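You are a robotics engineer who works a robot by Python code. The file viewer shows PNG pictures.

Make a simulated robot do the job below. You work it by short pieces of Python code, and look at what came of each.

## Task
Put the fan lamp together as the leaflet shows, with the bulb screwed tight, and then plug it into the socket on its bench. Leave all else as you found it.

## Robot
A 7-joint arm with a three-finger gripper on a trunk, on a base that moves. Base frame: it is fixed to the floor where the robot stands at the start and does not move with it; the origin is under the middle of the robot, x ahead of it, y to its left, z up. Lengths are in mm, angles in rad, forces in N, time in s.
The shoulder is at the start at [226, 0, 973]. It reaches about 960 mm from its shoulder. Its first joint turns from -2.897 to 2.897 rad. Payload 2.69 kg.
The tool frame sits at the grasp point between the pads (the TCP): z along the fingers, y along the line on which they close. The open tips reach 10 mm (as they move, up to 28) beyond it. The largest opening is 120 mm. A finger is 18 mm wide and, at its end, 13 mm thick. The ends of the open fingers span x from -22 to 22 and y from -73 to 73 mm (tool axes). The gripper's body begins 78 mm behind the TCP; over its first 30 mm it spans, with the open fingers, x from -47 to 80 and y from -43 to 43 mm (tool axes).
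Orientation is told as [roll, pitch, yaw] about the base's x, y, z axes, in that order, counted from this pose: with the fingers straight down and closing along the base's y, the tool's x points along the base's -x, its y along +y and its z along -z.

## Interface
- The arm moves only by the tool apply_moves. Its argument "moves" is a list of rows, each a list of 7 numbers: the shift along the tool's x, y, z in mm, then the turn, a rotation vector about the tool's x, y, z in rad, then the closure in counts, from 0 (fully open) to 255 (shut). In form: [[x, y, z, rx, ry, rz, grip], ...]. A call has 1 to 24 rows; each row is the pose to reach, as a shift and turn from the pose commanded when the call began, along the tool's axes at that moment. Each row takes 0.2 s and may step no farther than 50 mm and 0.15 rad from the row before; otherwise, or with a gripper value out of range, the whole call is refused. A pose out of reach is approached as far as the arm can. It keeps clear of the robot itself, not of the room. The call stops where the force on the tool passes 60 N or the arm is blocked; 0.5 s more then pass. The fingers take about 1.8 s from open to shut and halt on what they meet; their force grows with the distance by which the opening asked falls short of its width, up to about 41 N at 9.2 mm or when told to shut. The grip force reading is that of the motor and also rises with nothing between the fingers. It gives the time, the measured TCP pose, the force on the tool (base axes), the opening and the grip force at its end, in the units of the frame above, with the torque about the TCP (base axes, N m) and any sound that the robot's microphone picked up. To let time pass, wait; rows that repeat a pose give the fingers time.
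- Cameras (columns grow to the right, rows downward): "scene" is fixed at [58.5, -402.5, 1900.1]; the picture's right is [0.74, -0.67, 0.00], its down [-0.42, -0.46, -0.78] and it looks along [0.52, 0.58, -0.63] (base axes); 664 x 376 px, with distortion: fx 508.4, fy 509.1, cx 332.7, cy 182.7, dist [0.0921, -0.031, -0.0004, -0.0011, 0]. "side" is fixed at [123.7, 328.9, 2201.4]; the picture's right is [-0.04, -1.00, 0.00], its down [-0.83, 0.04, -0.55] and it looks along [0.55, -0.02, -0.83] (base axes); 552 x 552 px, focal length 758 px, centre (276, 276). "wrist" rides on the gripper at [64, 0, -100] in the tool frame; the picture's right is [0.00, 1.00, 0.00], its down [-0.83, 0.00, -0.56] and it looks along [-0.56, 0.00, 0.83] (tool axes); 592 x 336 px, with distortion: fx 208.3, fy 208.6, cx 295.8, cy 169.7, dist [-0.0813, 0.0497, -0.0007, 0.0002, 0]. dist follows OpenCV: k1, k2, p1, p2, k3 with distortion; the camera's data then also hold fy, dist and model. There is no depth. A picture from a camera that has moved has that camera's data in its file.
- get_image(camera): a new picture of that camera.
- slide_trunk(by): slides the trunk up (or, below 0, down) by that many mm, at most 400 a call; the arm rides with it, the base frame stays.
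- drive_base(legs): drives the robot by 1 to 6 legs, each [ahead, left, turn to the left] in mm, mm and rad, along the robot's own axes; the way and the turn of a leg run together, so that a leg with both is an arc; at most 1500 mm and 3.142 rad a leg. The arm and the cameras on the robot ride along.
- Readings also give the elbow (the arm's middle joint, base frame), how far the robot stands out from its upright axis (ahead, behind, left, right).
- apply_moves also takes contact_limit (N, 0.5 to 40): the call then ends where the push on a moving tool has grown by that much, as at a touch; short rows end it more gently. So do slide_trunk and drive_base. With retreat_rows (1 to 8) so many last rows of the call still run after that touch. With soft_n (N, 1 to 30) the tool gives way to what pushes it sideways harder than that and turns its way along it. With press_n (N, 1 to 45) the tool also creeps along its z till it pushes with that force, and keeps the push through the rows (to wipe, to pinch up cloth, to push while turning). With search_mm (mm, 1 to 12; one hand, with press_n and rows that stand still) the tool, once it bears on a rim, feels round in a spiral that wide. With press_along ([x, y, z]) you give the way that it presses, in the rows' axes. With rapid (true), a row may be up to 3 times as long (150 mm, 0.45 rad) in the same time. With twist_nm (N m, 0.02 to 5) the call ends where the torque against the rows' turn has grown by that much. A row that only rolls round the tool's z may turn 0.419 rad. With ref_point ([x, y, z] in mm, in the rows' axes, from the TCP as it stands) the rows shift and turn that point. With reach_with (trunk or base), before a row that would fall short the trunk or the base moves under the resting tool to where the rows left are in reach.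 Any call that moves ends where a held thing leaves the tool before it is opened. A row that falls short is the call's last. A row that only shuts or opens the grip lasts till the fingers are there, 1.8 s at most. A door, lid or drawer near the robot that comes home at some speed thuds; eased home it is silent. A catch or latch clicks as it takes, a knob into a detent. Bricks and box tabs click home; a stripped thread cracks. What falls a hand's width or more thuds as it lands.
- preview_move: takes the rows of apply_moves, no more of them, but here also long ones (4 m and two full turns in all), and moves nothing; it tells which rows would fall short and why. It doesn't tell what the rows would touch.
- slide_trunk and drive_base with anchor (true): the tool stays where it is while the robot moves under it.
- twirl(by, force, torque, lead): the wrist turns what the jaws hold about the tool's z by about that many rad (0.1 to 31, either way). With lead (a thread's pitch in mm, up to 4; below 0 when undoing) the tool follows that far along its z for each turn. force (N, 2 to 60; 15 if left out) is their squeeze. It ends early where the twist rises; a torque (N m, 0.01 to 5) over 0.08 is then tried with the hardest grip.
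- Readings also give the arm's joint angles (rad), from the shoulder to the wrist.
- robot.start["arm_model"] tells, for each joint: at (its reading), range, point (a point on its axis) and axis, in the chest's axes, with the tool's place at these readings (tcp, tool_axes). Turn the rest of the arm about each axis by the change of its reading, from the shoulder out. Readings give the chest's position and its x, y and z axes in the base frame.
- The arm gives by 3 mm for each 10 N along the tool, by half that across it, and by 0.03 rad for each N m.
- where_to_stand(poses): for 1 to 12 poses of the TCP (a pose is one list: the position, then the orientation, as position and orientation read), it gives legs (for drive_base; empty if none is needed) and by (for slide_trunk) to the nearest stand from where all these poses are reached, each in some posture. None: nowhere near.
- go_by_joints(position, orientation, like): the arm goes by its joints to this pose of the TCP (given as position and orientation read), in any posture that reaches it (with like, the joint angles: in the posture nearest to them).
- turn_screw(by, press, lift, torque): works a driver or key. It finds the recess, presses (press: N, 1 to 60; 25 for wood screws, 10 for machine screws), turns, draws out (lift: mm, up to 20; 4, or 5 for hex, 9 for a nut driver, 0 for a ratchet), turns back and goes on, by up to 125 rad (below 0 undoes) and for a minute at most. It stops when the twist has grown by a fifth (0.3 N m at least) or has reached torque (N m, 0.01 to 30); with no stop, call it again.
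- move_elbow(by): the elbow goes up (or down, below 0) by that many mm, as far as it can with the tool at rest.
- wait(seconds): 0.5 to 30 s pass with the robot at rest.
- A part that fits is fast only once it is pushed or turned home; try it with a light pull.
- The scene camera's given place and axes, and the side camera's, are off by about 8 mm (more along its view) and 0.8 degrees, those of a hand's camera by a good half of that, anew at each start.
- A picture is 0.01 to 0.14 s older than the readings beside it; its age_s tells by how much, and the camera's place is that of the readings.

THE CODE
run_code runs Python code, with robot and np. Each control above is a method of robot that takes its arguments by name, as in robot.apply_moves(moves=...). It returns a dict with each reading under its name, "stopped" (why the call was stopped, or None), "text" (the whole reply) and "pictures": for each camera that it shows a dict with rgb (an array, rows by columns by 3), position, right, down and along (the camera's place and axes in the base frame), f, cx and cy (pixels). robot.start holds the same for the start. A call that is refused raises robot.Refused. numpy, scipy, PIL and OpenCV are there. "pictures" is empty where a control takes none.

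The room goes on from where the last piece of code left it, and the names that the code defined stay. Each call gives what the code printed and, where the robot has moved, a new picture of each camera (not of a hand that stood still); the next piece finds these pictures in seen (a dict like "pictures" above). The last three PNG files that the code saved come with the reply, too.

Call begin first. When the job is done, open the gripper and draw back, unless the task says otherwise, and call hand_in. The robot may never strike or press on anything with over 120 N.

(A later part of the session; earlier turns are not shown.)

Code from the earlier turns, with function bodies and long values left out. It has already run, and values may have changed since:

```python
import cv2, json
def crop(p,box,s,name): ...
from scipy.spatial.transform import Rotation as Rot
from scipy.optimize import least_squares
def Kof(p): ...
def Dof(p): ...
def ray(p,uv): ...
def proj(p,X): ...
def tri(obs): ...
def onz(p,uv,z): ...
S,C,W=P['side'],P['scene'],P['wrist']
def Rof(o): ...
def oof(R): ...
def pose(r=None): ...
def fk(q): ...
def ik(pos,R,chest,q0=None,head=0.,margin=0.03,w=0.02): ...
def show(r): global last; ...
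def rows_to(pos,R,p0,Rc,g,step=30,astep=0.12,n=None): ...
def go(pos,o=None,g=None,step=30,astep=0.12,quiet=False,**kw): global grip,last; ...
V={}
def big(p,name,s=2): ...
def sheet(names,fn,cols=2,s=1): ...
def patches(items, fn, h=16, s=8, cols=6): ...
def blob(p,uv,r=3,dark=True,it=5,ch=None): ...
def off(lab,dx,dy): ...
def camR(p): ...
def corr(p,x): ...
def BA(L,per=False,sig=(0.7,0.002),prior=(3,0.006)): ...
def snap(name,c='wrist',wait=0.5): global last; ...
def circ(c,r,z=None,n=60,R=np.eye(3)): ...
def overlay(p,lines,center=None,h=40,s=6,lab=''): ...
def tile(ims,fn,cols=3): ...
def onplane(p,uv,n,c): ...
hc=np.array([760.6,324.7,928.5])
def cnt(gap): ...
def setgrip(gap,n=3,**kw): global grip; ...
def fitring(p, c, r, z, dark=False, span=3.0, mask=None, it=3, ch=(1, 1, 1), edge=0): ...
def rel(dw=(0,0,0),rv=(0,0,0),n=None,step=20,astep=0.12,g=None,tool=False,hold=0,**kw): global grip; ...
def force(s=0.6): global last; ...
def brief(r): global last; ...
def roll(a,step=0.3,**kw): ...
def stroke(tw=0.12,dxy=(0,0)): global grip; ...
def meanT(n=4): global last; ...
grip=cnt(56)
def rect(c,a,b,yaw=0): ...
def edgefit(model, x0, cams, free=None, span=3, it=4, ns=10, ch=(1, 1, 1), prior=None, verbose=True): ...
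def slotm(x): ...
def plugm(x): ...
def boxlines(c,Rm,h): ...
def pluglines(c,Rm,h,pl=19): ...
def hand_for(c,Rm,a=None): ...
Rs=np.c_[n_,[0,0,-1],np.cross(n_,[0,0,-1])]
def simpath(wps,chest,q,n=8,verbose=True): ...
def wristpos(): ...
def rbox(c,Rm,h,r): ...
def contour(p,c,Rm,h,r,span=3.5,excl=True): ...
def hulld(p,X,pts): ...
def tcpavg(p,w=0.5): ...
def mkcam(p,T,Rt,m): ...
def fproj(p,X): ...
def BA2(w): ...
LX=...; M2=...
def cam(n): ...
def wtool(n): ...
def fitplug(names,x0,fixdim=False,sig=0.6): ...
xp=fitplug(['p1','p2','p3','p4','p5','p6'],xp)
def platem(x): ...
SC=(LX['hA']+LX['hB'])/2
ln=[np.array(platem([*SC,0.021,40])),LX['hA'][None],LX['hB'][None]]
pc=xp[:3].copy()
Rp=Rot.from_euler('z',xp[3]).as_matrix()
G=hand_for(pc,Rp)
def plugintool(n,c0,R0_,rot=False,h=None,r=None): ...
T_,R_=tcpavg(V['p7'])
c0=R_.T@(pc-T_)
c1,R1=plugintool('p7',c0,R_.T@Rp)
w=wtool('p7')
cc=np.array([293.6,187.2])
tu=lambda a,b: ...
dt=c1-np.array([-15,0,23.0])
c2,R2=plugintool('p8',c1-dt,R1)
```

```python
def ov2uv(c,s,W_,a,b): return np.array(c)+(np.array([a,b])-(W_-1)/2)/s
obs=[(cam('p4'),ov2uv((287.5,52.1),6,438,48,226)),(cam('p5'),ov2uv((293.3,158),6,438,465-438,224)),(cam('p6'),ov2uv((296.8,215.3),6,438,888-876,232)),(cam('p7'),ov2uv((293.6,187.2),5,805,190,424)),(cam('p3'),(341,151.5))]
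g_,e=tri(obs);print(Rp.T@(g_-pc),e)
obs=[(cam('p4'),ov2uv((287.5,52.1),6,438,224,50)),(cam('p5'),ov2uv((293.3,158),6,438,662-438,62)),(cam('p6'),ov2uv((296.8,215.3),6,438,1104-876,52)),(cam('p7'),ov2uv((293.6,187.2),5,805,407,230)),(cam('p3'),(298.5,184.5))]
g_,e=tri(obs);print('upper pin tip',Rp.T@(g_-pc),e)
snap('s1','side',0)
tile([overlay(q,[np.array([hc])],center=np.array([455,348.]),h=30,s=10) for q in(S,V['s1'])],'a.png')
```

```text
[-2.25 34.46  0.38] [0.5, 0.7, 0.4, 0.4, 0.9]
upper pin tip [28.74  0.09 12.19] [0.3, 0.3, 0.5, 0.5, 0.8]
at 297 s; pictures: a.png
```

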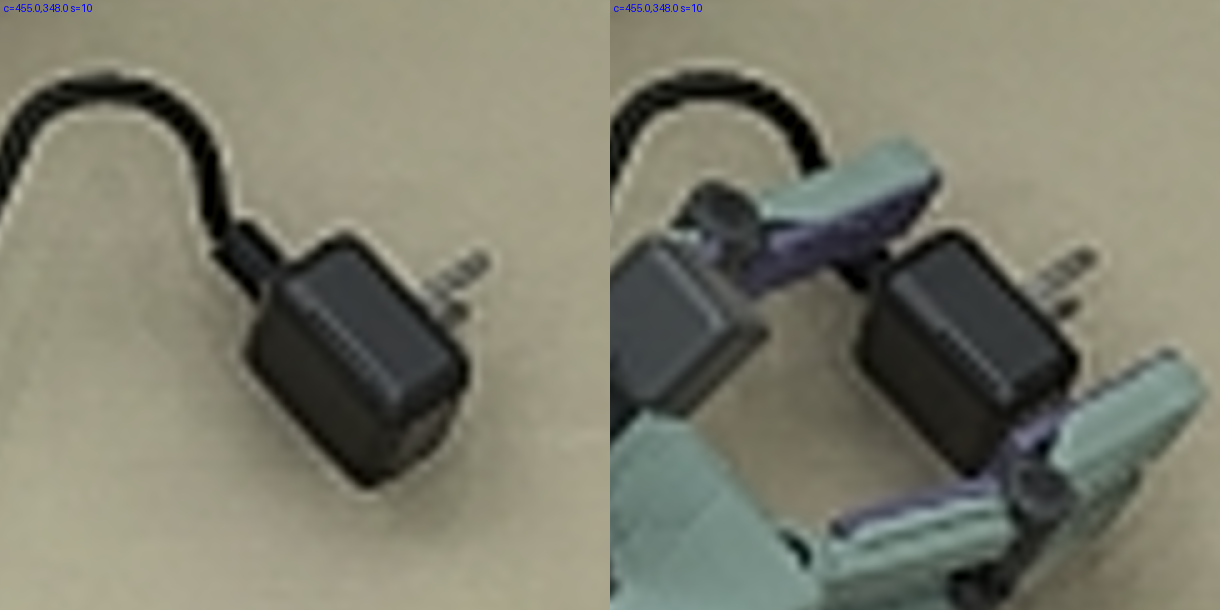

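```python
rel([0,-1.6,0],tool=True,n=1,hold=1)
setgrip(43);snap('p9')
setgrip(33,4);force();snap('p10')
c3,R3=plugintool('p10',c2+[0,1.8,0],R2,rot=True)
tile([overlay(wtool(k),pluglines(c3,R3,xp[4:7]),h=65,s=5) for k in('p9','p10')],'a.png')
```

```text
t 297.6 stop None pos [785.5, -44.9, 919.5] ori [0.003, 1.257, 2.127] F [0.4, 0.1, 0.1] T [-0.02, -0.03, -0.02] gap 53.7 gf 0.0
   q [1.065, 1.817, -1.84, 2.007, 0.536, -1.765, -1.134] elbow [426.9, -94.5, 1108.1] chest [124.9, 193.0, 1031.6]
   >> joints allow a turn about the tool's z of: [5.411, -2.094]
t 298.6 stop None pos [785.5, -45.0, 919.5] ori [0.003, 1.257, 2.127] F [0.2, -0.3, 0.0] T [0.0, 0.02, -0.02] gap 42.9 gf 0.0
   q [1.065, 1.817, -1.84, 2.007, 0.536, -1.765, -1.134] elbow [426.9, -94.5, 1108.1] chest [124.8, 193.0, 1031.6]
   >> mean force: [0.25, 0.11, -0.09]
   >> joints allow a turn about the tool's z of: [5.411, -2.094]
p9 tcp [785.5 -45.  919.5] [0.003, 1.257, 2.127] cam in tool [  64.72    0.17 -100.88]
t 300.5 stop None pos [785.5, -44.9, 919.6] ori [0.003, 1.257, 2.127] F [0.0, 0.3, -0.3] T [-0.02, 0.03, 0.01] gap 40.9 gf 24.5
   q [1.065, 1.817, -1.84, 2.007, 0.536, -1.765, -1.134] elbow [426.9, -94.5, 1108.1] chest [124.8, 193.0, 1031.6]
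   >> mean force: [-0.02, -0.12, 0.04]
   >> joints allow a turn about the tool's z of: [5.411, -2.094]
mean F [0.5, -0.1, 0.2] T [-0.02, 0.06, -0.01] pos [785.4, -44.9, 919.6] [0.003, 1.257, 2.127]
p10 tcp [785.4 -44.9 919.6] [0.003, 1.257, 2.127] cam in tool [  64.74    0.08 -100.83]
plug in tool [-17.22  -0.58  20.41] rot [0.04, 0.007, -0.051] rms 1.42
at 302 s; pictures: scene, wrist, side, a.png
```

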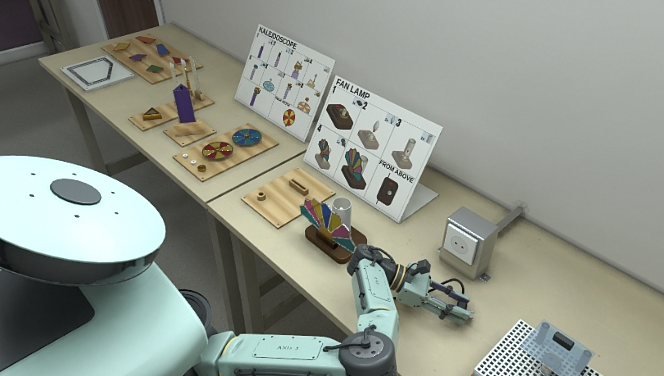

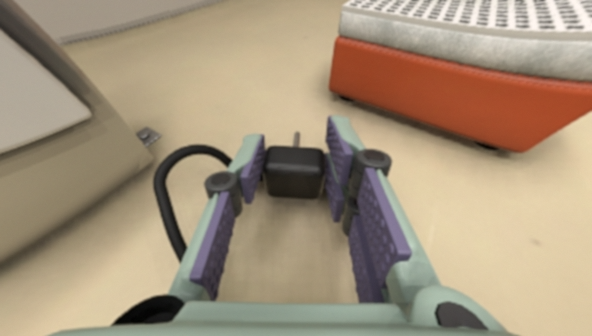

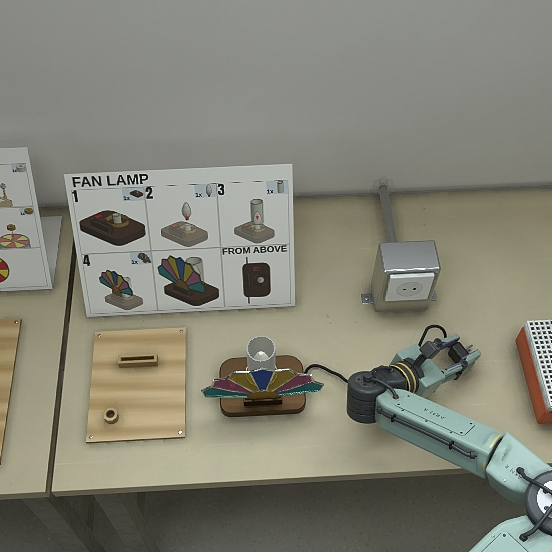

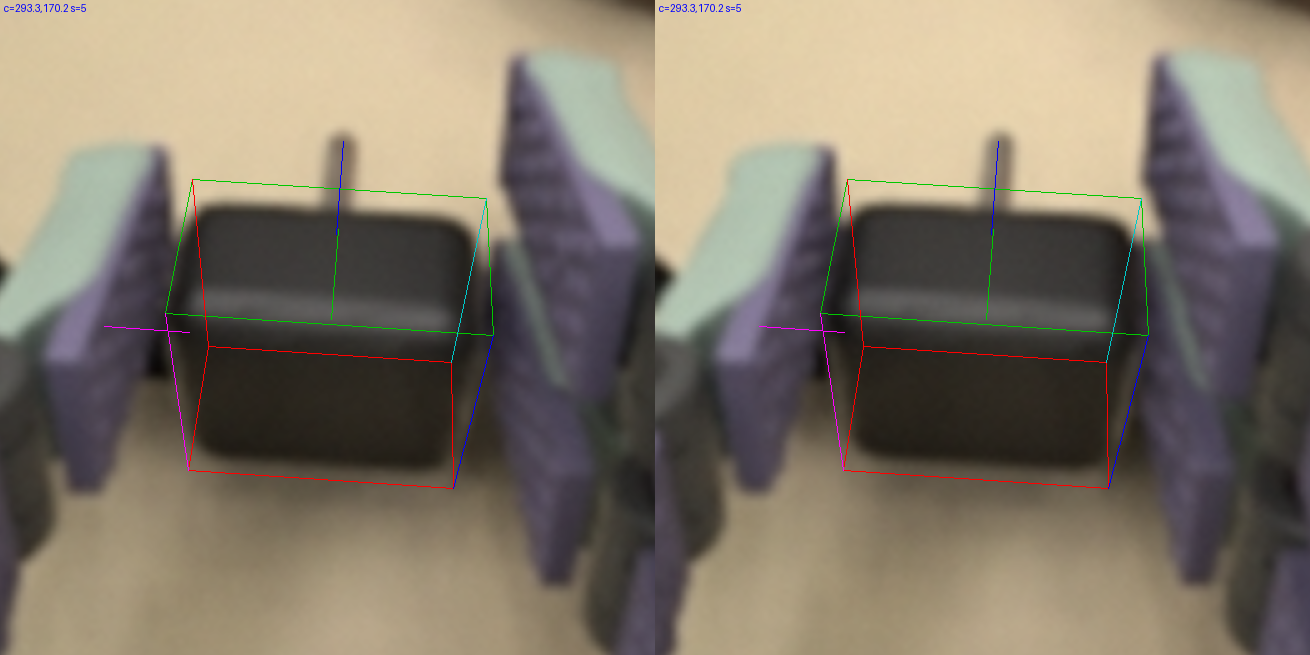

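```python
setgrip(0,4);snap('p11')
r=rel([0,0,25],step=4,contact_limit=6);force();snap('p12');snap('s1','side',0);snap('c','scene',0)
c4,R4=plugintool('p12',c3,R3,rot=True)
tile([overlay(wtool(k),pluglines(c4,R4,xp[4:7]),h=65,s=5) for k in('p11','p12')],'a.png')
tile([overlay(V['s1'],[np.array([pc+[0,0,25]])],h=30,s=10),overlay(V['c'],[np.array([pc+[0,0,25]])],h=30,s=10)],'b.png')
```

```text
t 302.6 stop None pos [785.4, -44.9, 919.6] ori [0.005, 1.257, 2.129] F [0.4, 0.2, 0.5] T [0.02, -0.01, -0.01] gap 40.9 gf 40.3
   q [1.065, 1.817, -1.84, 2.007, 0.536, -1.766, -1.134] elbow [426.9, -94.5, 1108.1] chest [124.8, 193.0, 1031.6]
   >> mean force: [-0.11, -0.1, 0.12]
   >> joints allow a turn about the tool's z of: [5.411, -2.094]
p11 tcp [785.4 -44.9 919.6] [0.005, 1.257, 2.129] cam in tool [  64.74    0.13 -100.83]
t 305.0 stop None pos [787.2, -46.7, 944.7] ori [0.008, 1.254, 2.131] F [-0.6, 0.4, -1.3] T [0.0, 0.02, -0.01] gap 40.9 gf 39.5
   q [1.079, 1.847, -1.791, 2.007, 0.572, -1.763, -1.171] elbow [420.7, -94.3, 1122.5] chest [124.9, 193.0, 1031.6]
   >> joints allow a turn about the tool's z of: [5.585, -2.094]
mean F [0.3, 1.0, -1.7] T [-0.01, 0.0, 0.03] pos [787.1, -46.7, 944.6] [0.005, 1.256, 2.13]
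p12 tcp [787.1 -46.7 944.6] [0.005, 1.256, 2.13] cam in tool [ 62.76   0.83 -99.56]
plug in tool [-15.27  -0.12  17.36] rot [0.039, -0.071, 0.028] rms 1.15
at 306 s; pictures: scene, wrist, side, a.png, b.png
```

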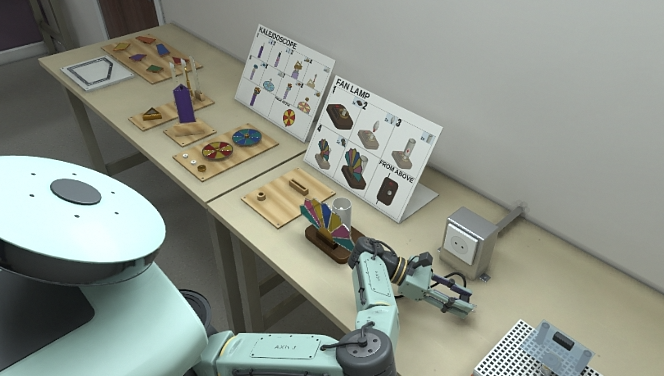

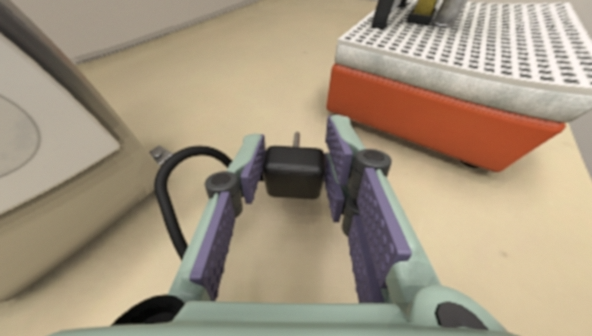

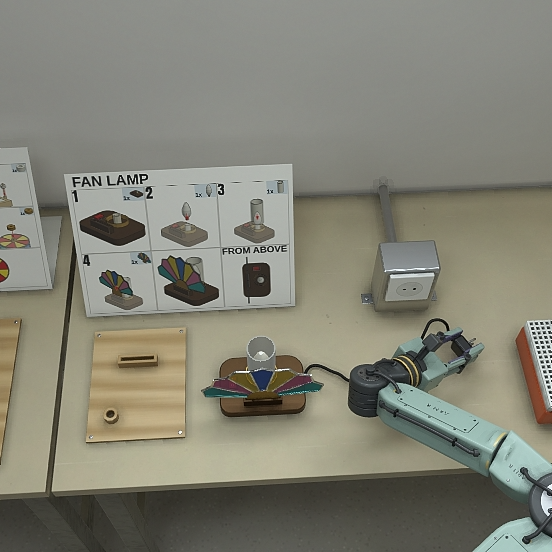

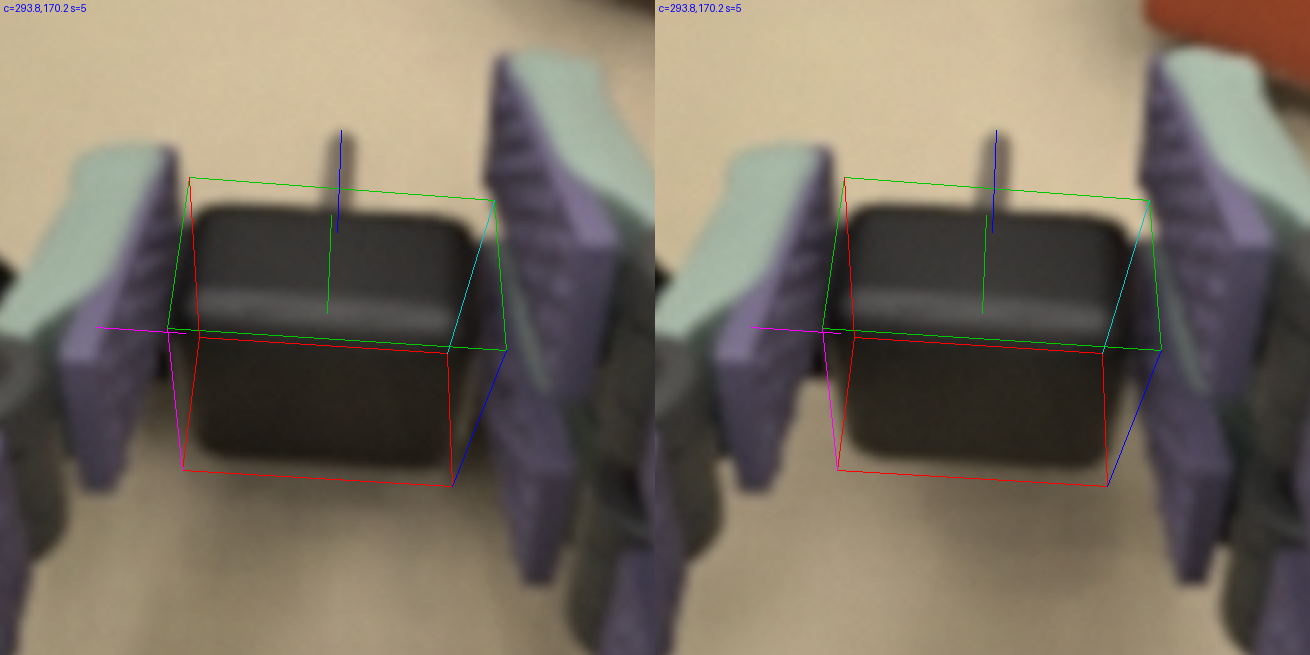

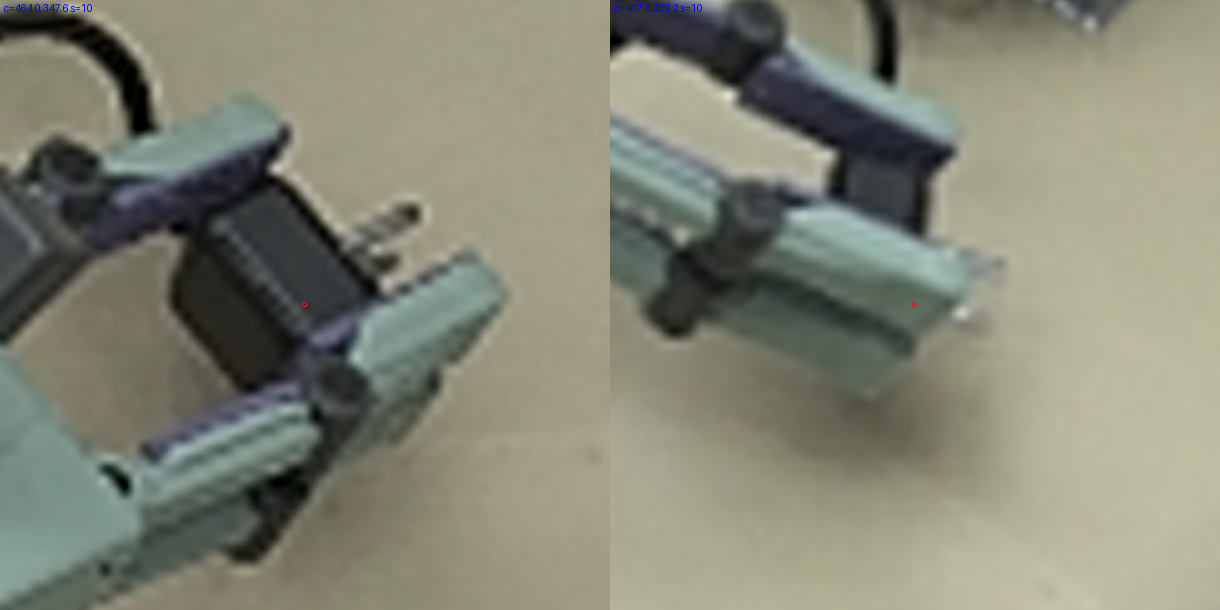

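```python
def pinpts(p,c,Rm,zs=9.5,ts=np.linspace(21,27,5)):
    g=p['rgb'].astype(np.float32)[:,:,0];out=[]
    for t in ts:
        u=proj(p,c+Rm@[t,0,zs])[0];ss=np.linspace(-6,6,49);pp=(u+np.outer(ss,[1,0])).astype(np.float32)
        v=cv2.remap(g,pp[:,0:1],pp[:,1:2],cv2.INTER_CUBIC)[:,0];bg=np.linspace(v[0],v[-1],49);w=np.clip(bg-v-0.3*(bg-v).max(),0,None)
        out.append(u+[(w*ss).sum()/w.sum(),0])
    return np.array(out)
def fitflat(n,x,T_,R_):
    p=mkcam(V[n],T_,R_,M2)
    for it in range(3):
        c=np.r_[x[:2],pc[2]];Rm=Rot.from_euler('z',x[2]).as_matrix()
        ct=contour(p,c,Rm,xp[4:7],xp[7]);uc=proj(p,c)[0];ct=ct[abs(ct[:,0]-uc[0])<23];pp=pinpts(p,c,Rm)
        def f(x):
            c=np.r_[x[:2],pc[2]];Rm=Rot.from_euler('z',x[2]).as_matrix();a,b=proj(p,[c+Rm@[11,0,9.5],c+Rm@[30,0,9.5]]);t=(b-a)/np.linalg.norm(b-a)
            return np.r_[hulld(p,rbox(c,Rm,xp[4:7],xp[7]),ct),(pp-a)@[t[1],-t[0]]]/0.3
        s=least_squares(f,x,loss='soft_l1',x_scale='jac');x=s.x
    print(n,x[:2],round(x[2],3),'rms',np.sqrt(np.mean(s.fun**2)).round(2),len(ct));c=np.r_[x[:2],pc[2]];Rm=Rot.from_euler('z',x[2]).as_matrix()
    print('   in tool',R_.T@(c-T_));return R_.T@(c-T_),R_.T@Rm
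for n in('p7','p8','p9','p11'):
    T_,R_=tcpavg(V[n]);x=[793.3,-59.8,-1.013] if n in('p7',) else ([794.5,-59,-1.013] if n=='p8' else [793.5,-57,-1.07])
    ch_,Rh_=fitflat(n,np.array(x),T_,R_)
tile([overlay(wtool(k),pluglines(ch_,Rh_,xp[4:7]),h=65,s=5) for k in('p11','p12')],'a.png')
print(Rh_)
```

```text
p7 [793.27 -60.03] -1.017 rms 0.45 36
   in tool [-41.38  -0.3   31.73]
p8 [793.99 -59.05] -1.0 rms 0.59 28
   in tool [-15.2   -2.07  22.13]
p9 [792.77 -55.74] -1.082 rms 0.46 28
   in tool [-17.12  -1.02  20.02]
p11 [792.23 -56.13] -1.074 rms 0.44 28
   in tool [-17.15  -0.39  20.22]
[[ 0.31  0.02  0.95]
 [ 0.06 -1.    0.  ]
 [ 0.95  0.05 -0.31]]
at 306 s; pictures: a.png
```

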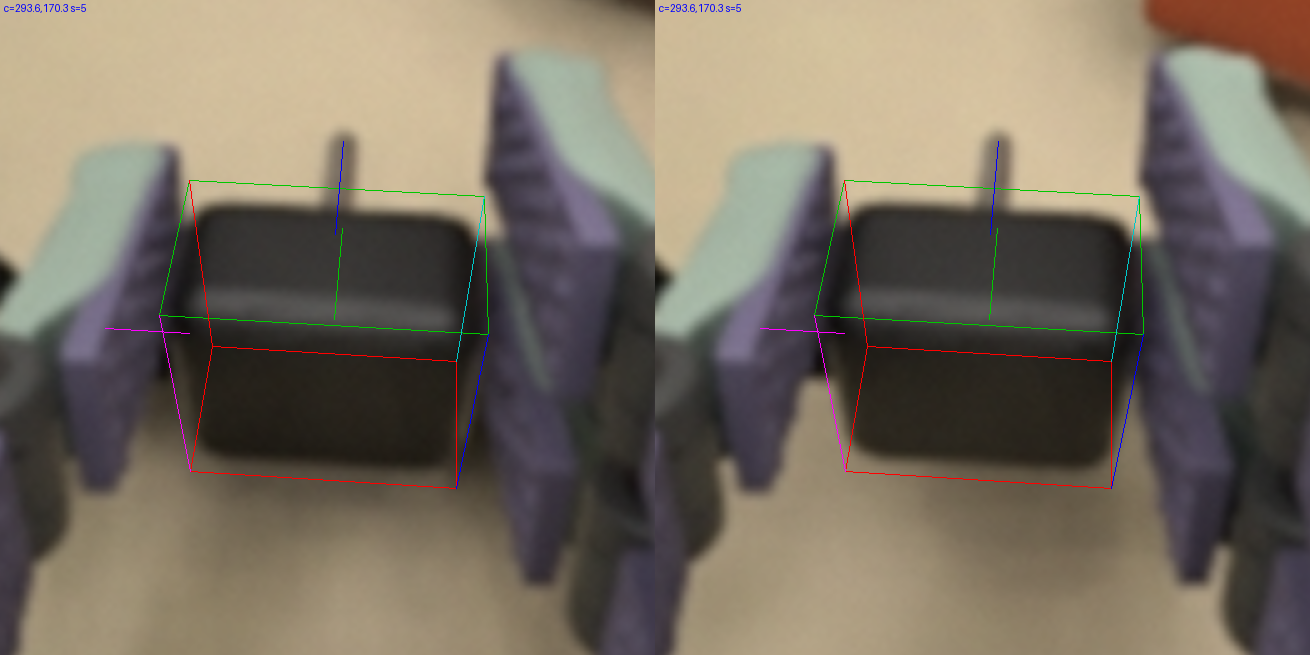

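```python
def hand_at(c,Rm): 
    Rt=Rm@Rh_.T;return c-Rt@ch_,Rt
def plugnow():
    p,R=pose();return p+R@ch_,R@Rh_
def goplug(c,Rm,n=None,step=15,astep=0.08,**kw):
    p0,Rc=pose();c0=p0+Rc@ch_;Rt=Rm@Rh_.T
    rows=rows_to(c,Rt,c0,Rc,grip,step,astep,n)
    return show(robot.apply_moves(moves=rows,ref_point=[float(v) for v in ch_],**kw))
c0,Rm0=plugnow()
r=goplug(np.array([795,-45,985.]),Rm0,contact_limit=8)
rv=Rot.from_matrix(Rm0.T@Rs).as_rotvec();print(np.linalg.norm(rv))
for f_ in(0.33,0.66,1):
    T_,R_=hand_at(np.array([795,-45,985.])+f_*np.array([22,55,-5]),Rm0@Rot.from_rotvec(rv*f_).as_matrix());print(f_,'wrist',T_-235*R_[:,2],'cam',T_+R_@[80,0,-100])
r=goplug(np.array([806,-17,983.]),Rm0@Rot.from_rotvec(rv*0.5).as_matrix(),contact_limit=8);snap('q1')
```

```text
t 309.2 stop None pos [785.3, -33.1, 1008.3] ori [0.005, 1.254, 2.13] F [0.1, 0.5, -0.6] T [-0.03, 0.05, -0.01] gap 40.9 gf 39.4
   q [1.087, 1.932, -1.669, 2.004, 0.682, -1.785, -1.246] elbow [409.4, -88.8, 1153.0] chest [124.9, 193.0, 1031.2]
   >> joints allow a turn about the tool's z of: [5.585, -1.92]
1.8452968748854113
0.33 wrist [ 638.92  165.76 1023.99] cam [ 762.53   87.   1080.05]
0.66 wrist [603.34 142.39 991.19] cam [ 754.15  126.7  1031.61]
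1 wrist [578.04 100.21 993.75] cam [730.15 137.76 984.96]
t 312.1 stop None pos [798.1, 5.9, 993.9] ori [1.535, 0.792, -2.308] F [0.4, -0.9, -0.6] T [0.01, 0.0, -0.04] gap 40.9 gf 40.1
   q [1.107, 1.909, -1.848, 2.171, 0.216, -1.679, -1.93] elbow [407.4, -97.4, 1139.5] chest [125.6, 193.0, 1029.4]
   >> joints allow a turn about the tool's z of: [6.283, -1.222]
q1 tcp [799.4   5.4 994.6] [1.533, 0.795, -2.311] cam in tool [  62.87    0.39 -100.16]
at 313 s; pictures: scene, wrist, side
```

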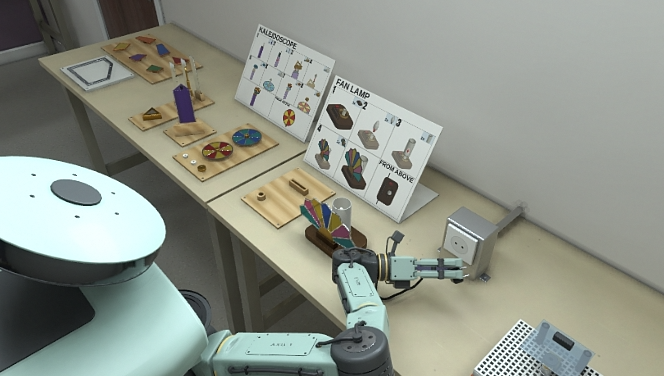

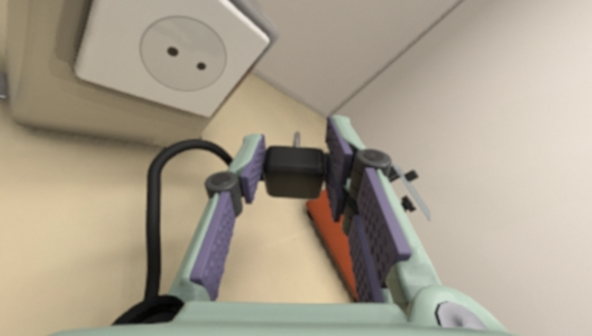

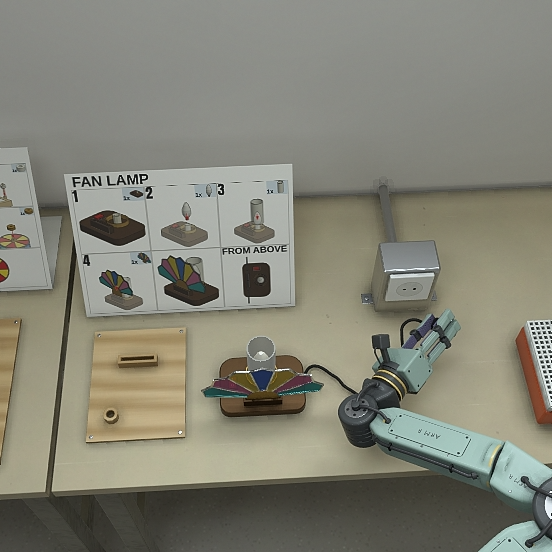

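```python
n_=np.array([np.cos(0.021),np.sin(0.021),0]);hY=Rs[:,2]
r=goplug(SC-(30+40)*n_-20*hY,Rs,contact_limit=8);snap('q2')
print(plugnow())
r=goplug(SC-(30+22)*n_,Rs,step=8,contact_limit=5);snap('q3');snap('s1','side',0);snap('c','scene',0)
print(plugnow());force()
def holes(n,guess=None):
    p=cam(n);return [blob(V[n],proj(p,LX[k])[0],r=5.5) for k in('hA','hB')],proj(p,[LX['hA'],LX['hB']])
print(holes('q3'))
tile([overlay(wtool(k),pluglines(ch_,Rh_,xp[4:7]),center=np.array([295,140.]),h=65,s=5) for k in('q2','q3')],'a.png')
tile([overlay(V['s1'],[SC[None]],h=35,s=9),overlay(V['c'],[SC[None]],h=35,s=9)],'b.png')
```

```text
t 315.5 stop None pos [808.2, 40.2, 980.6] ori [1.516, -0.023, -1.86] F [0.9, 0.4, -1.3] T [0.05, 0.0, -0.05] gap 40.9 gf 40.0
   q [1.279, 1.965, -1.892, 2.262, -0.016, -1.201, -2.66] elbow [352.8, -118.4, 1157.8] chest [124.7, 193.6, 1030.7]
   >> joints allow a turn about the tool's z of: [6.283, -0.524]
q2 tcp [808.2  40.  980.5] [1.518, -0.02, -1.86] cam in tool [ 62.9   -0.12 -98.06]
(array([822.63,  17.79, 979.39]), array([[ 1.  ,  0.  , -0.02],
       [ 0.02, -0.  ,  1.  ],
       [ 0.  , -1.  , -0.  ]]))
t 317.4 stop None pos [826.1, 57.6, 981.5] ori [1.518, -0.021, -1.861] F [0.7, -0.1, -0.3] T [0.03, -0.02, -0.03] gap 40.9 gf 40.1
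   q [1.204, 1.957, -1.89, 2.22, 0.021, -1.229, -2.676] elbow [378.1, -110.0, 1155.1] chest [124.8, 193.5, 1030.7]
   >> joints allow a turn about the tool's z of: [6.283, -0.524]
q3 tcp [825.9  57.4 981.8] [1.517, -0.021, -1.859] cam in tool [ 66.2   -0.78 -99.86]
(array([840.35,  35.2 , 980.69]), array([[ 1.  , -0.  , -0.03],
       [ 0.03, -0.  ,  1.  ],
       [-0.  , -1.  , -0.  ]]))
mean F [0.1, -0.1, -1.0] T [0.04, -0.02, 0.0] pos [825.9, 57.5, 981.7] [1.517, -0.021, -1.859]
([array([297.2 , 130.75]), array([297.62, 113.55])], array([[297.72, 131.87],
       [298.22, 114.24]]))
at 318 s; pictures: scene, wrist, side, a.png, b.png
```

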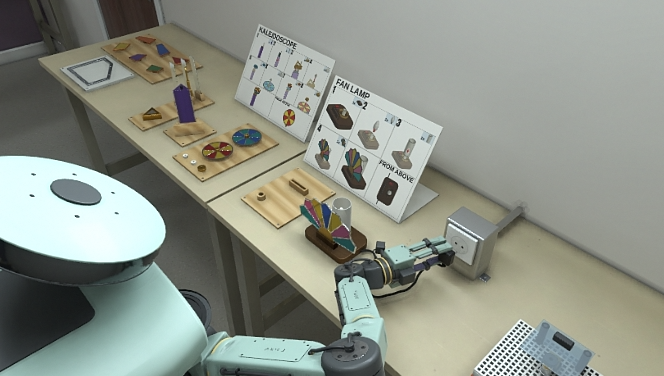

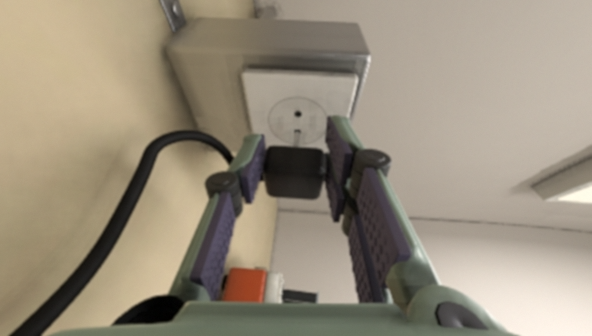

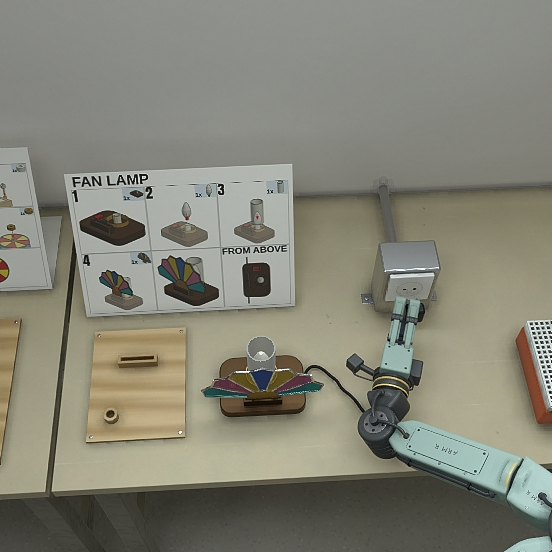

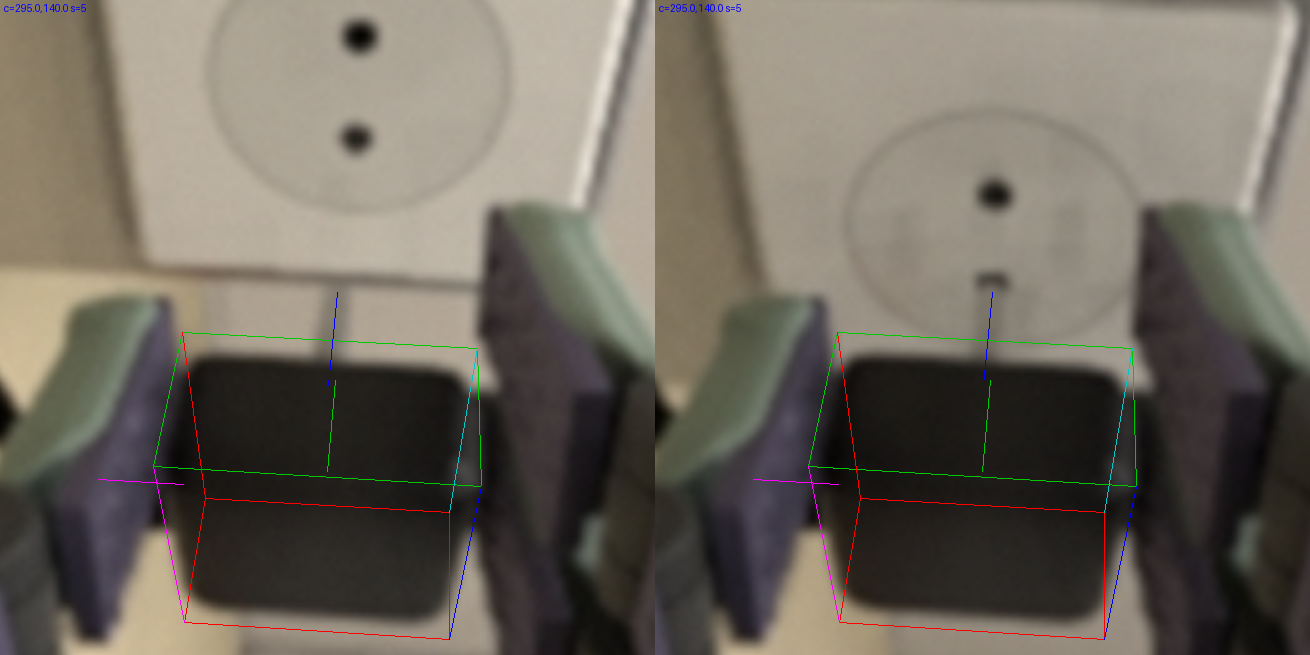

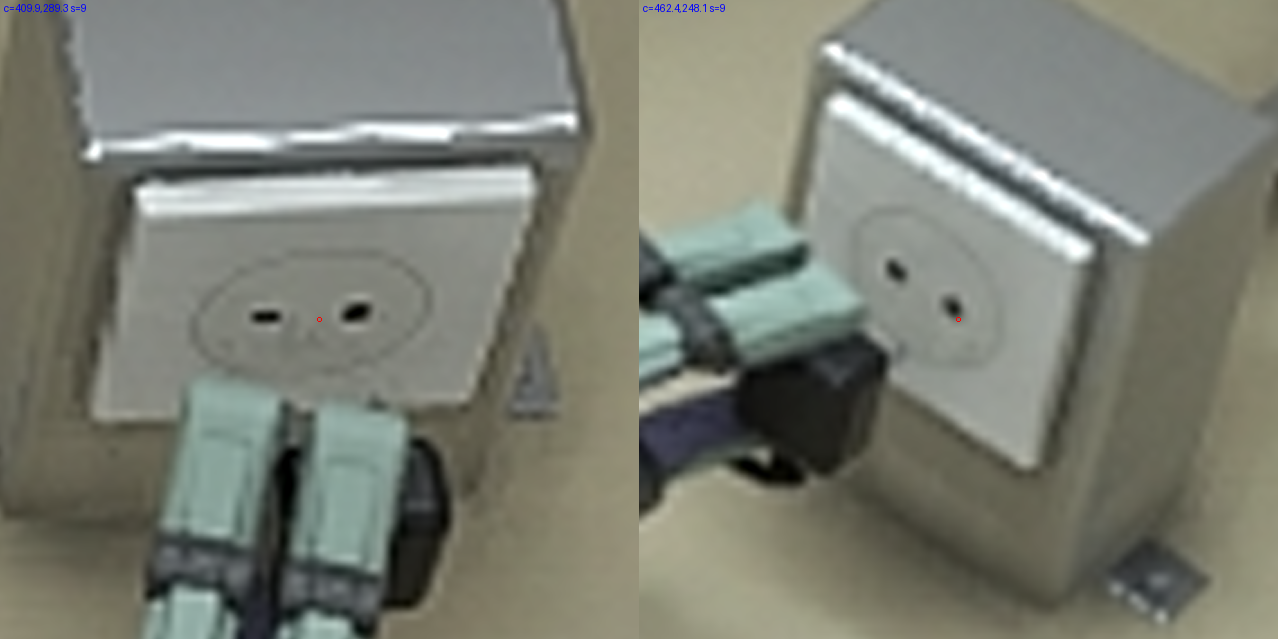

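```python
def holeoff(n):
    T_,R_=tcpavg(V[n]);p=cam(n);u=blob(V[n],proj(p,LX['hB'])[0],r=5.5)
    X=onplane(p,u,n_,n_@SC);o=Rh_.T@(R_.T@(X-T_)-ch_)-[30,0,9.5]
    print(n,'hB px',u,'world',X,'hole minus pin tip (s,c,h)',o,'rot err',Rot.from_matrix((R_@Rh_).T@Rs).as_rotvec().round(3).tolist());return o
holeoff('q2');o=holeoff('q3')
r=rel(Rh_@np.array([o[0]-6,o[1],o[2]]),tool=True,step=4,contact_limit=3);snap('q4');snap('s1','side',0);snap('c','scene',0)
o=holeoff('q4')
tile([overlay(wtool('q4'),[(ch_+Rh_@[30,0,9.5])[None]],center=np.array([296,132.]),h=25,s=9),overlay(V['s1'],[SC[None]],h=25,s=9),overlay(V['c'],[SC[None]],h=25,s=9)],'a.png')
```

```text
q2 hB px [301.51  81.81] world [892.52  47.17 980.32] hole minus pin tip (s,c,h) [40.33 -0.86 19.  ] rot err [0.001, 0.003, -0.001]
q3 hB px [297.62 113.55] world [892.5   48.16 979.63] hole minus pin tip (s,c,h) [22.59  0.88  1.13] rot err [0.001, 0.003, -0.001]
t 319.9 stop None pos [844.4, 58.8, 982.2] ori [1.514, -0.02, -1.861] F [0.3, 0.1, -1.0] T [0.03, -0.02, -0.02] gap 40.9 gf 39.9
   q [1.169, 1.936, -1.887, 2.162, 0.028, -1.208, -2.697] elbow [390.7, -106.4, 1150.1] chest [124.7, 193.5, 1030.4]
   >> joints allow a turn about the tool's z of: [6.283, -0.524]
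q4 tcp [844.3  58.9 982.2] [1.517, -0.02, -1.861] cam in tool [  64.86   -1.7  -100.32]
q4 hB px [296.89 129.25] world [892.51  47.71 980.19] hole minus pin tip (s,c,h) [4.55 0.34 0.16] rot err [0.001, 0.003, -0.001]
at 320 s; pictures: scene, wrist, side, a.png
```

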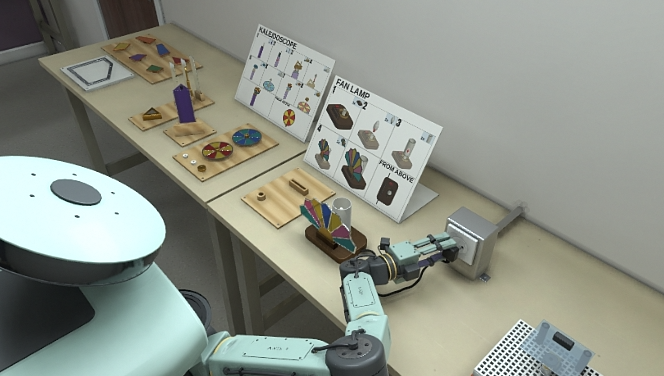

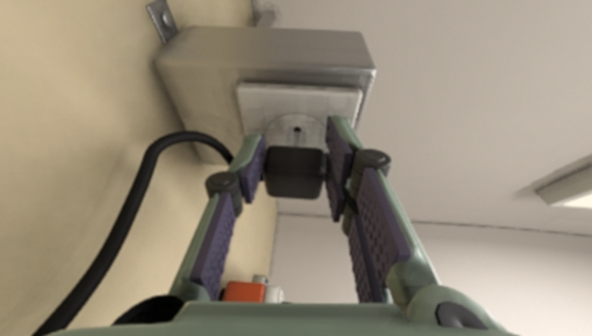

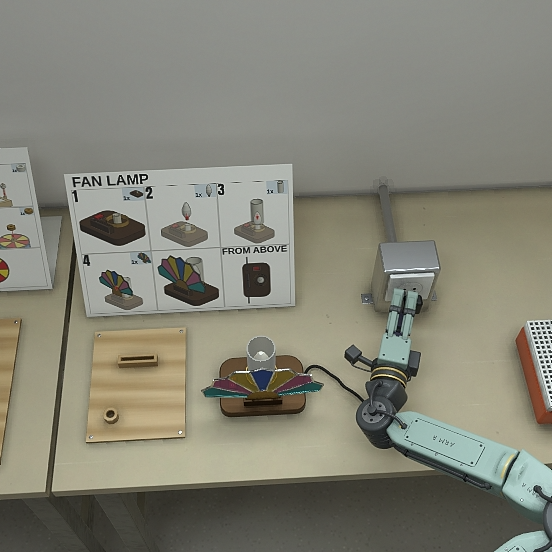

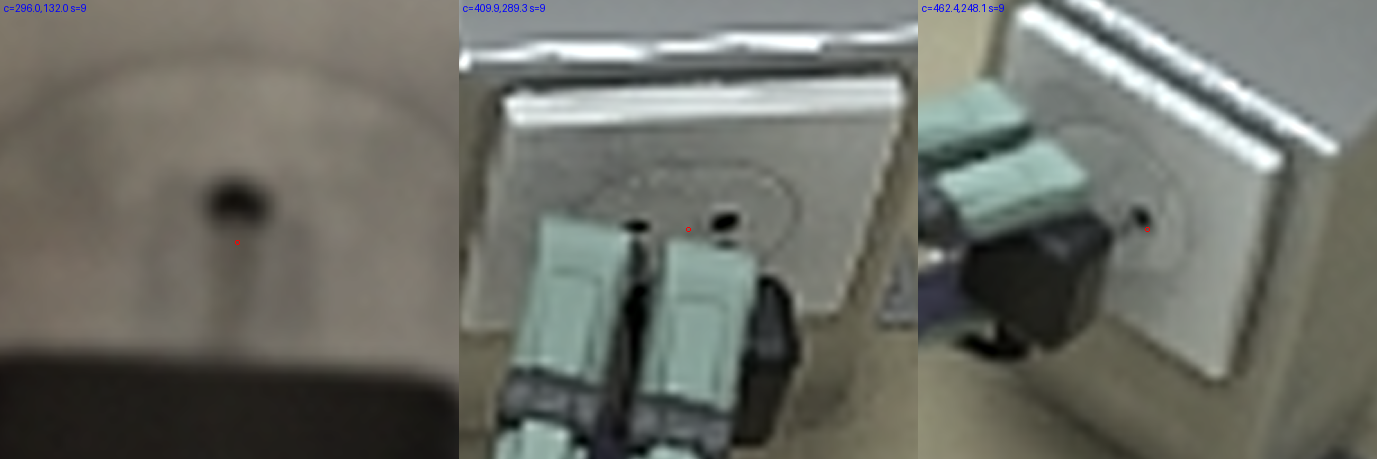

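```python
force()
r=rel(Rh_@np.array([0,0.3,0]),tool=True,n=1)
r=rel(Rh_@np.array([13,0,0]),tool=True,n=18,contact_limit=5);force();snap('q5');snap('s1','side',0);snap('c','scene',0)
def depth(n):
    T_,R_=tcpavg(V[n]);tip=T_+R_@(ch_+Rh_@[30,0,0]);print(n,'pin tip vs socket (n,down,Y)',Rs.T@(tip-SC))
depth('q4');depth('q5')
tile([overlay(wtool('q5'),[(ch_+Rh_@[30,0,9.5])[None]],center=np.array([296,132.]),h=25,s=9),overlay(V['s1'],[SC[None]],h=25,s=9),overlay(V['c'],[SC[None]],h=25,s=9)],'a.png')
```

```text
mean F [0.3, 0.0, -0.5] T [0.02, 0.01, 0.02] pos [844.3, 58.8, 982.3] [1.517, -0.02, -1.861]
t 321.2 stop None pos [844.3, 58.8, 982.3] ori [1.517, -0.02, -1.861] F [1.8, -0.7, -0.3] T [0.02, -0.02, -0.04] gap 40.9 gf 39.4
   q [1.169, 1.936, -1.887, 2.162, 0.028, -1.208, -2.697] elbow [386.0, -107.6, 1148.2] chest [124.7, 193.5, 1030.5]
   >> joints allow a turn about the tool's z of: [6.283, -0.524]
t 325.6 stop stopped in row 18: the force on the tool changed by as much as was asked; the commanded pose now lies on the row's line, as far along as the tool got pos [854.9, 59.3, 981.2] ori [1.518, -0.024, -1.872] F [0.1, -1.9, -0.7] T [-0.06, -0.01, -0.11] gap 40.9 gf 39.9
   q [1.141, 1.929, -1.894, 2.128, 0.035, -1.21, -2.702] elbow [397.4, -102.9, 1145.6] chest [124.7, 193.3, 1030.5]
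   >> joints allow a turn about the tool's z of: [6.283, -0.524]
   >> stopped in row 18: the force on the tool changed by as much as was asked; the commanded pose now lies on the row's line, as far along as the tool got
mean F [-1.3, -2.6, 0.2] T [-0.08, -0.09, -0.14] pos [854.8, 59.2, 981.2] [1.517, -0.024, -1.867]
q5 tcp [854.8  59.2 981.2] [1.517, -0.024, -1.867] cam in tool [ 62.63  -0.34 -99.46]
q4 pin tip vs socket (n,down,Y) [-4.52 -0.43 -0.03]
q5 pin tip vs socket (n,down,Y) [ 5.92 -0.16 -1.44]
at 327 s; pictures: scene, wrist, side, a.png
```

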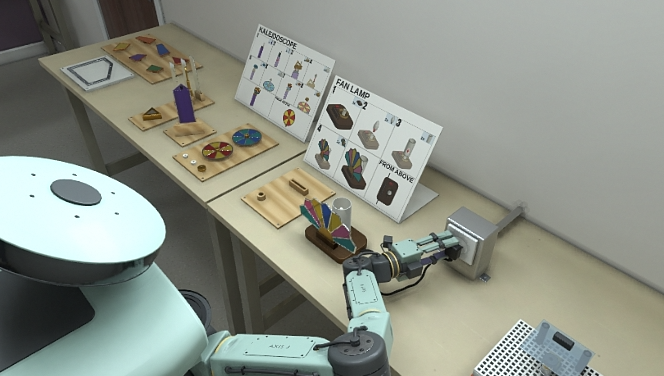

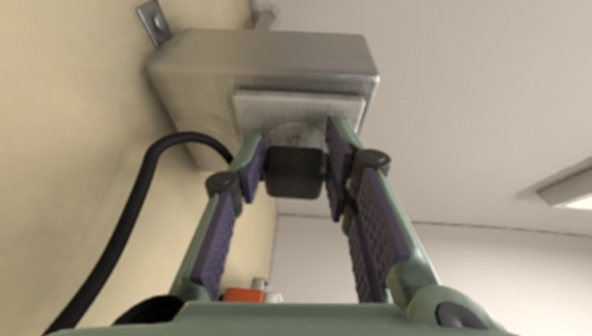

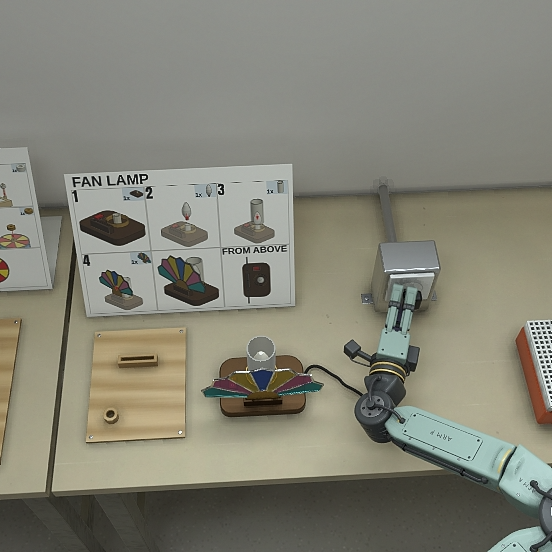

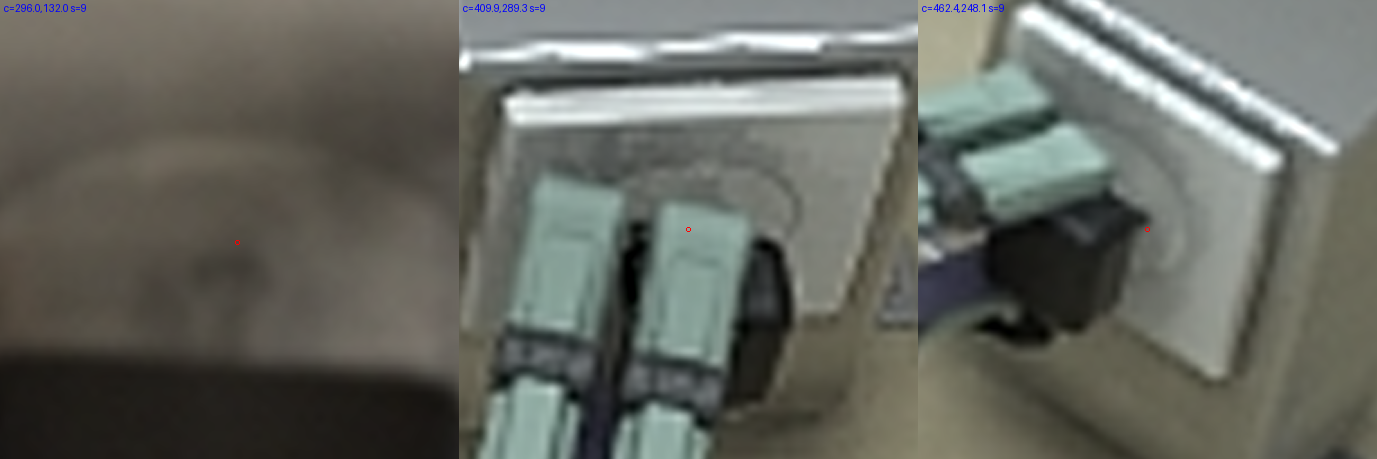

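```python
r=rel(-0.6*hY,n=1,hold=1);force()
for i in range(3):
    r=rel(2.2*n_,n=4,contact_limit=22);F_=force();snap('q6');depth('q6')
    if r['stopped']: break
snap('s1','side',0);snap('c','scene',0)
tile([overlay(wtool('q6'),pluglines(ch_,Rh_,xp[4:7]),center=np.array([296,150.]),h=56,s=4),overlay(V['s1'],[SC[None]],h=25,s=9),overlay(V['c'],[SC[None]],h=25,s=9)],'a.png')
```

```text
t 327.1 stop None pos [854.7, 59.1, 981.2] ori [1.516, -0.023, -1.864] F [1.5, -2.5, 0.4] T [-0.05, -0.06, -0.09] gap 40.9 gf 39.7
   q [1.148, 1.929, -1.892, 2.129, 0.031, -1.201, -2.698] elbow [396.2, -103.1, 1147.2] chest [124.7, 193.4, 1030.5]
   >> joints allow a turn about the tool's z of: [6.283, -0.524]
mean F [1.1, -1.7, -0.5] T [-0.03, -0.05, -0.04] pos [854.7, 59.1, 981.2] [1.516, -0.023, -1.864]
t 328.8 stop None pos [855.1, 59.2, 981.3] ori [1.516, -0.023, -1.867] F [-5.7, -1.5, 0.3] T [-0.01, -0.06, -0.2] gap 40.9 gf 39.8
   q [1.143, 1.929, -1.892, 2.126, 0.035, -1.203, -2.7] elbow [394.9, -104.6, 1144.5] chest [124.3, 193.4, 1030.5]
   >> joints allow a turn about the tool's z of: [6.283, -0.524]
mean F [-4.7, -2.0, 0.4] T [-0.01, -0.03, -0.19] pos [855.1, 59.2, 981.3] [1.516, -0.023, -1.867]
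q6 tcp [855.1  59.3 981.3] [1.516, -0.023, -1.867] cam in tool [ 62.64  -0.51 -99.46]
q6 pin tip vs socket (n,down,Y) [ 6.21 -0.16 -1.36]
t 330.8 stop None pos [854.7, 59.0, 981.1] ori [1.516, -0.023, -1.867] F [-7.2, -0.1, -0.6] T [0.0, 0.0, -0.22] gap 40.9 gf 39.6
   q [1.143, 1.929, -1.892, 2.124, 0.037, -1.201, -2.7] elbow [398.1, -103.2, 1145.6] chest [124.2, 193.5, 1030.5]
   >> joints allow a turn about the tool's z of: [6.283, -0.524]
mean F [-6.7, -0.3, 0.1] T [-0.04, -0.05, -0.23] pos [854.8, 59.0, 981.1] [1.516, -0.023, -1.867]
q6 tcp [854.8  59.  981.1] [1.516, -0.023, -1.867] cam in tool [ 63.89  -0.28 -97.76]
q6 pin tip vs socket (n,down,Y) [ 6.9   0.07 -1.33]
t 332.9 stop None pos [857.6, 58.7, 981.1] ori [1.516, -0.019, -1.866] F [-7.8, -1.1, -0.5] T [-0.03, -0.05, -0.11] gap 40.9 gf 39.5
   q [1.14, 1.927, -1.894, 2.117, 0.035, -1.196, -2.7] elbow [400.8, -99.3, 1144.6] chest [124.2, 193.5, 1030.5]
   >> joints allow a turn about the tool's z of: [6.283, -0.524]
mean F [-6.7, -0.4, 0.2] T [-0.03, -0.11, -0.09] pos [857.7, 58.7, 981.1] [1.516, -0.019, -1.866]
q6 tcp [857.7  58.7 981.1] [1.516, -0.019, -1.866] cam in tool [  65.05   -1.67 -100.44]
q6 pin tip vs socket (n,down,Y) [ 8.71  0.56 -0.66]
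at 334 s; pictures: scene, wrist, side, a.png
```

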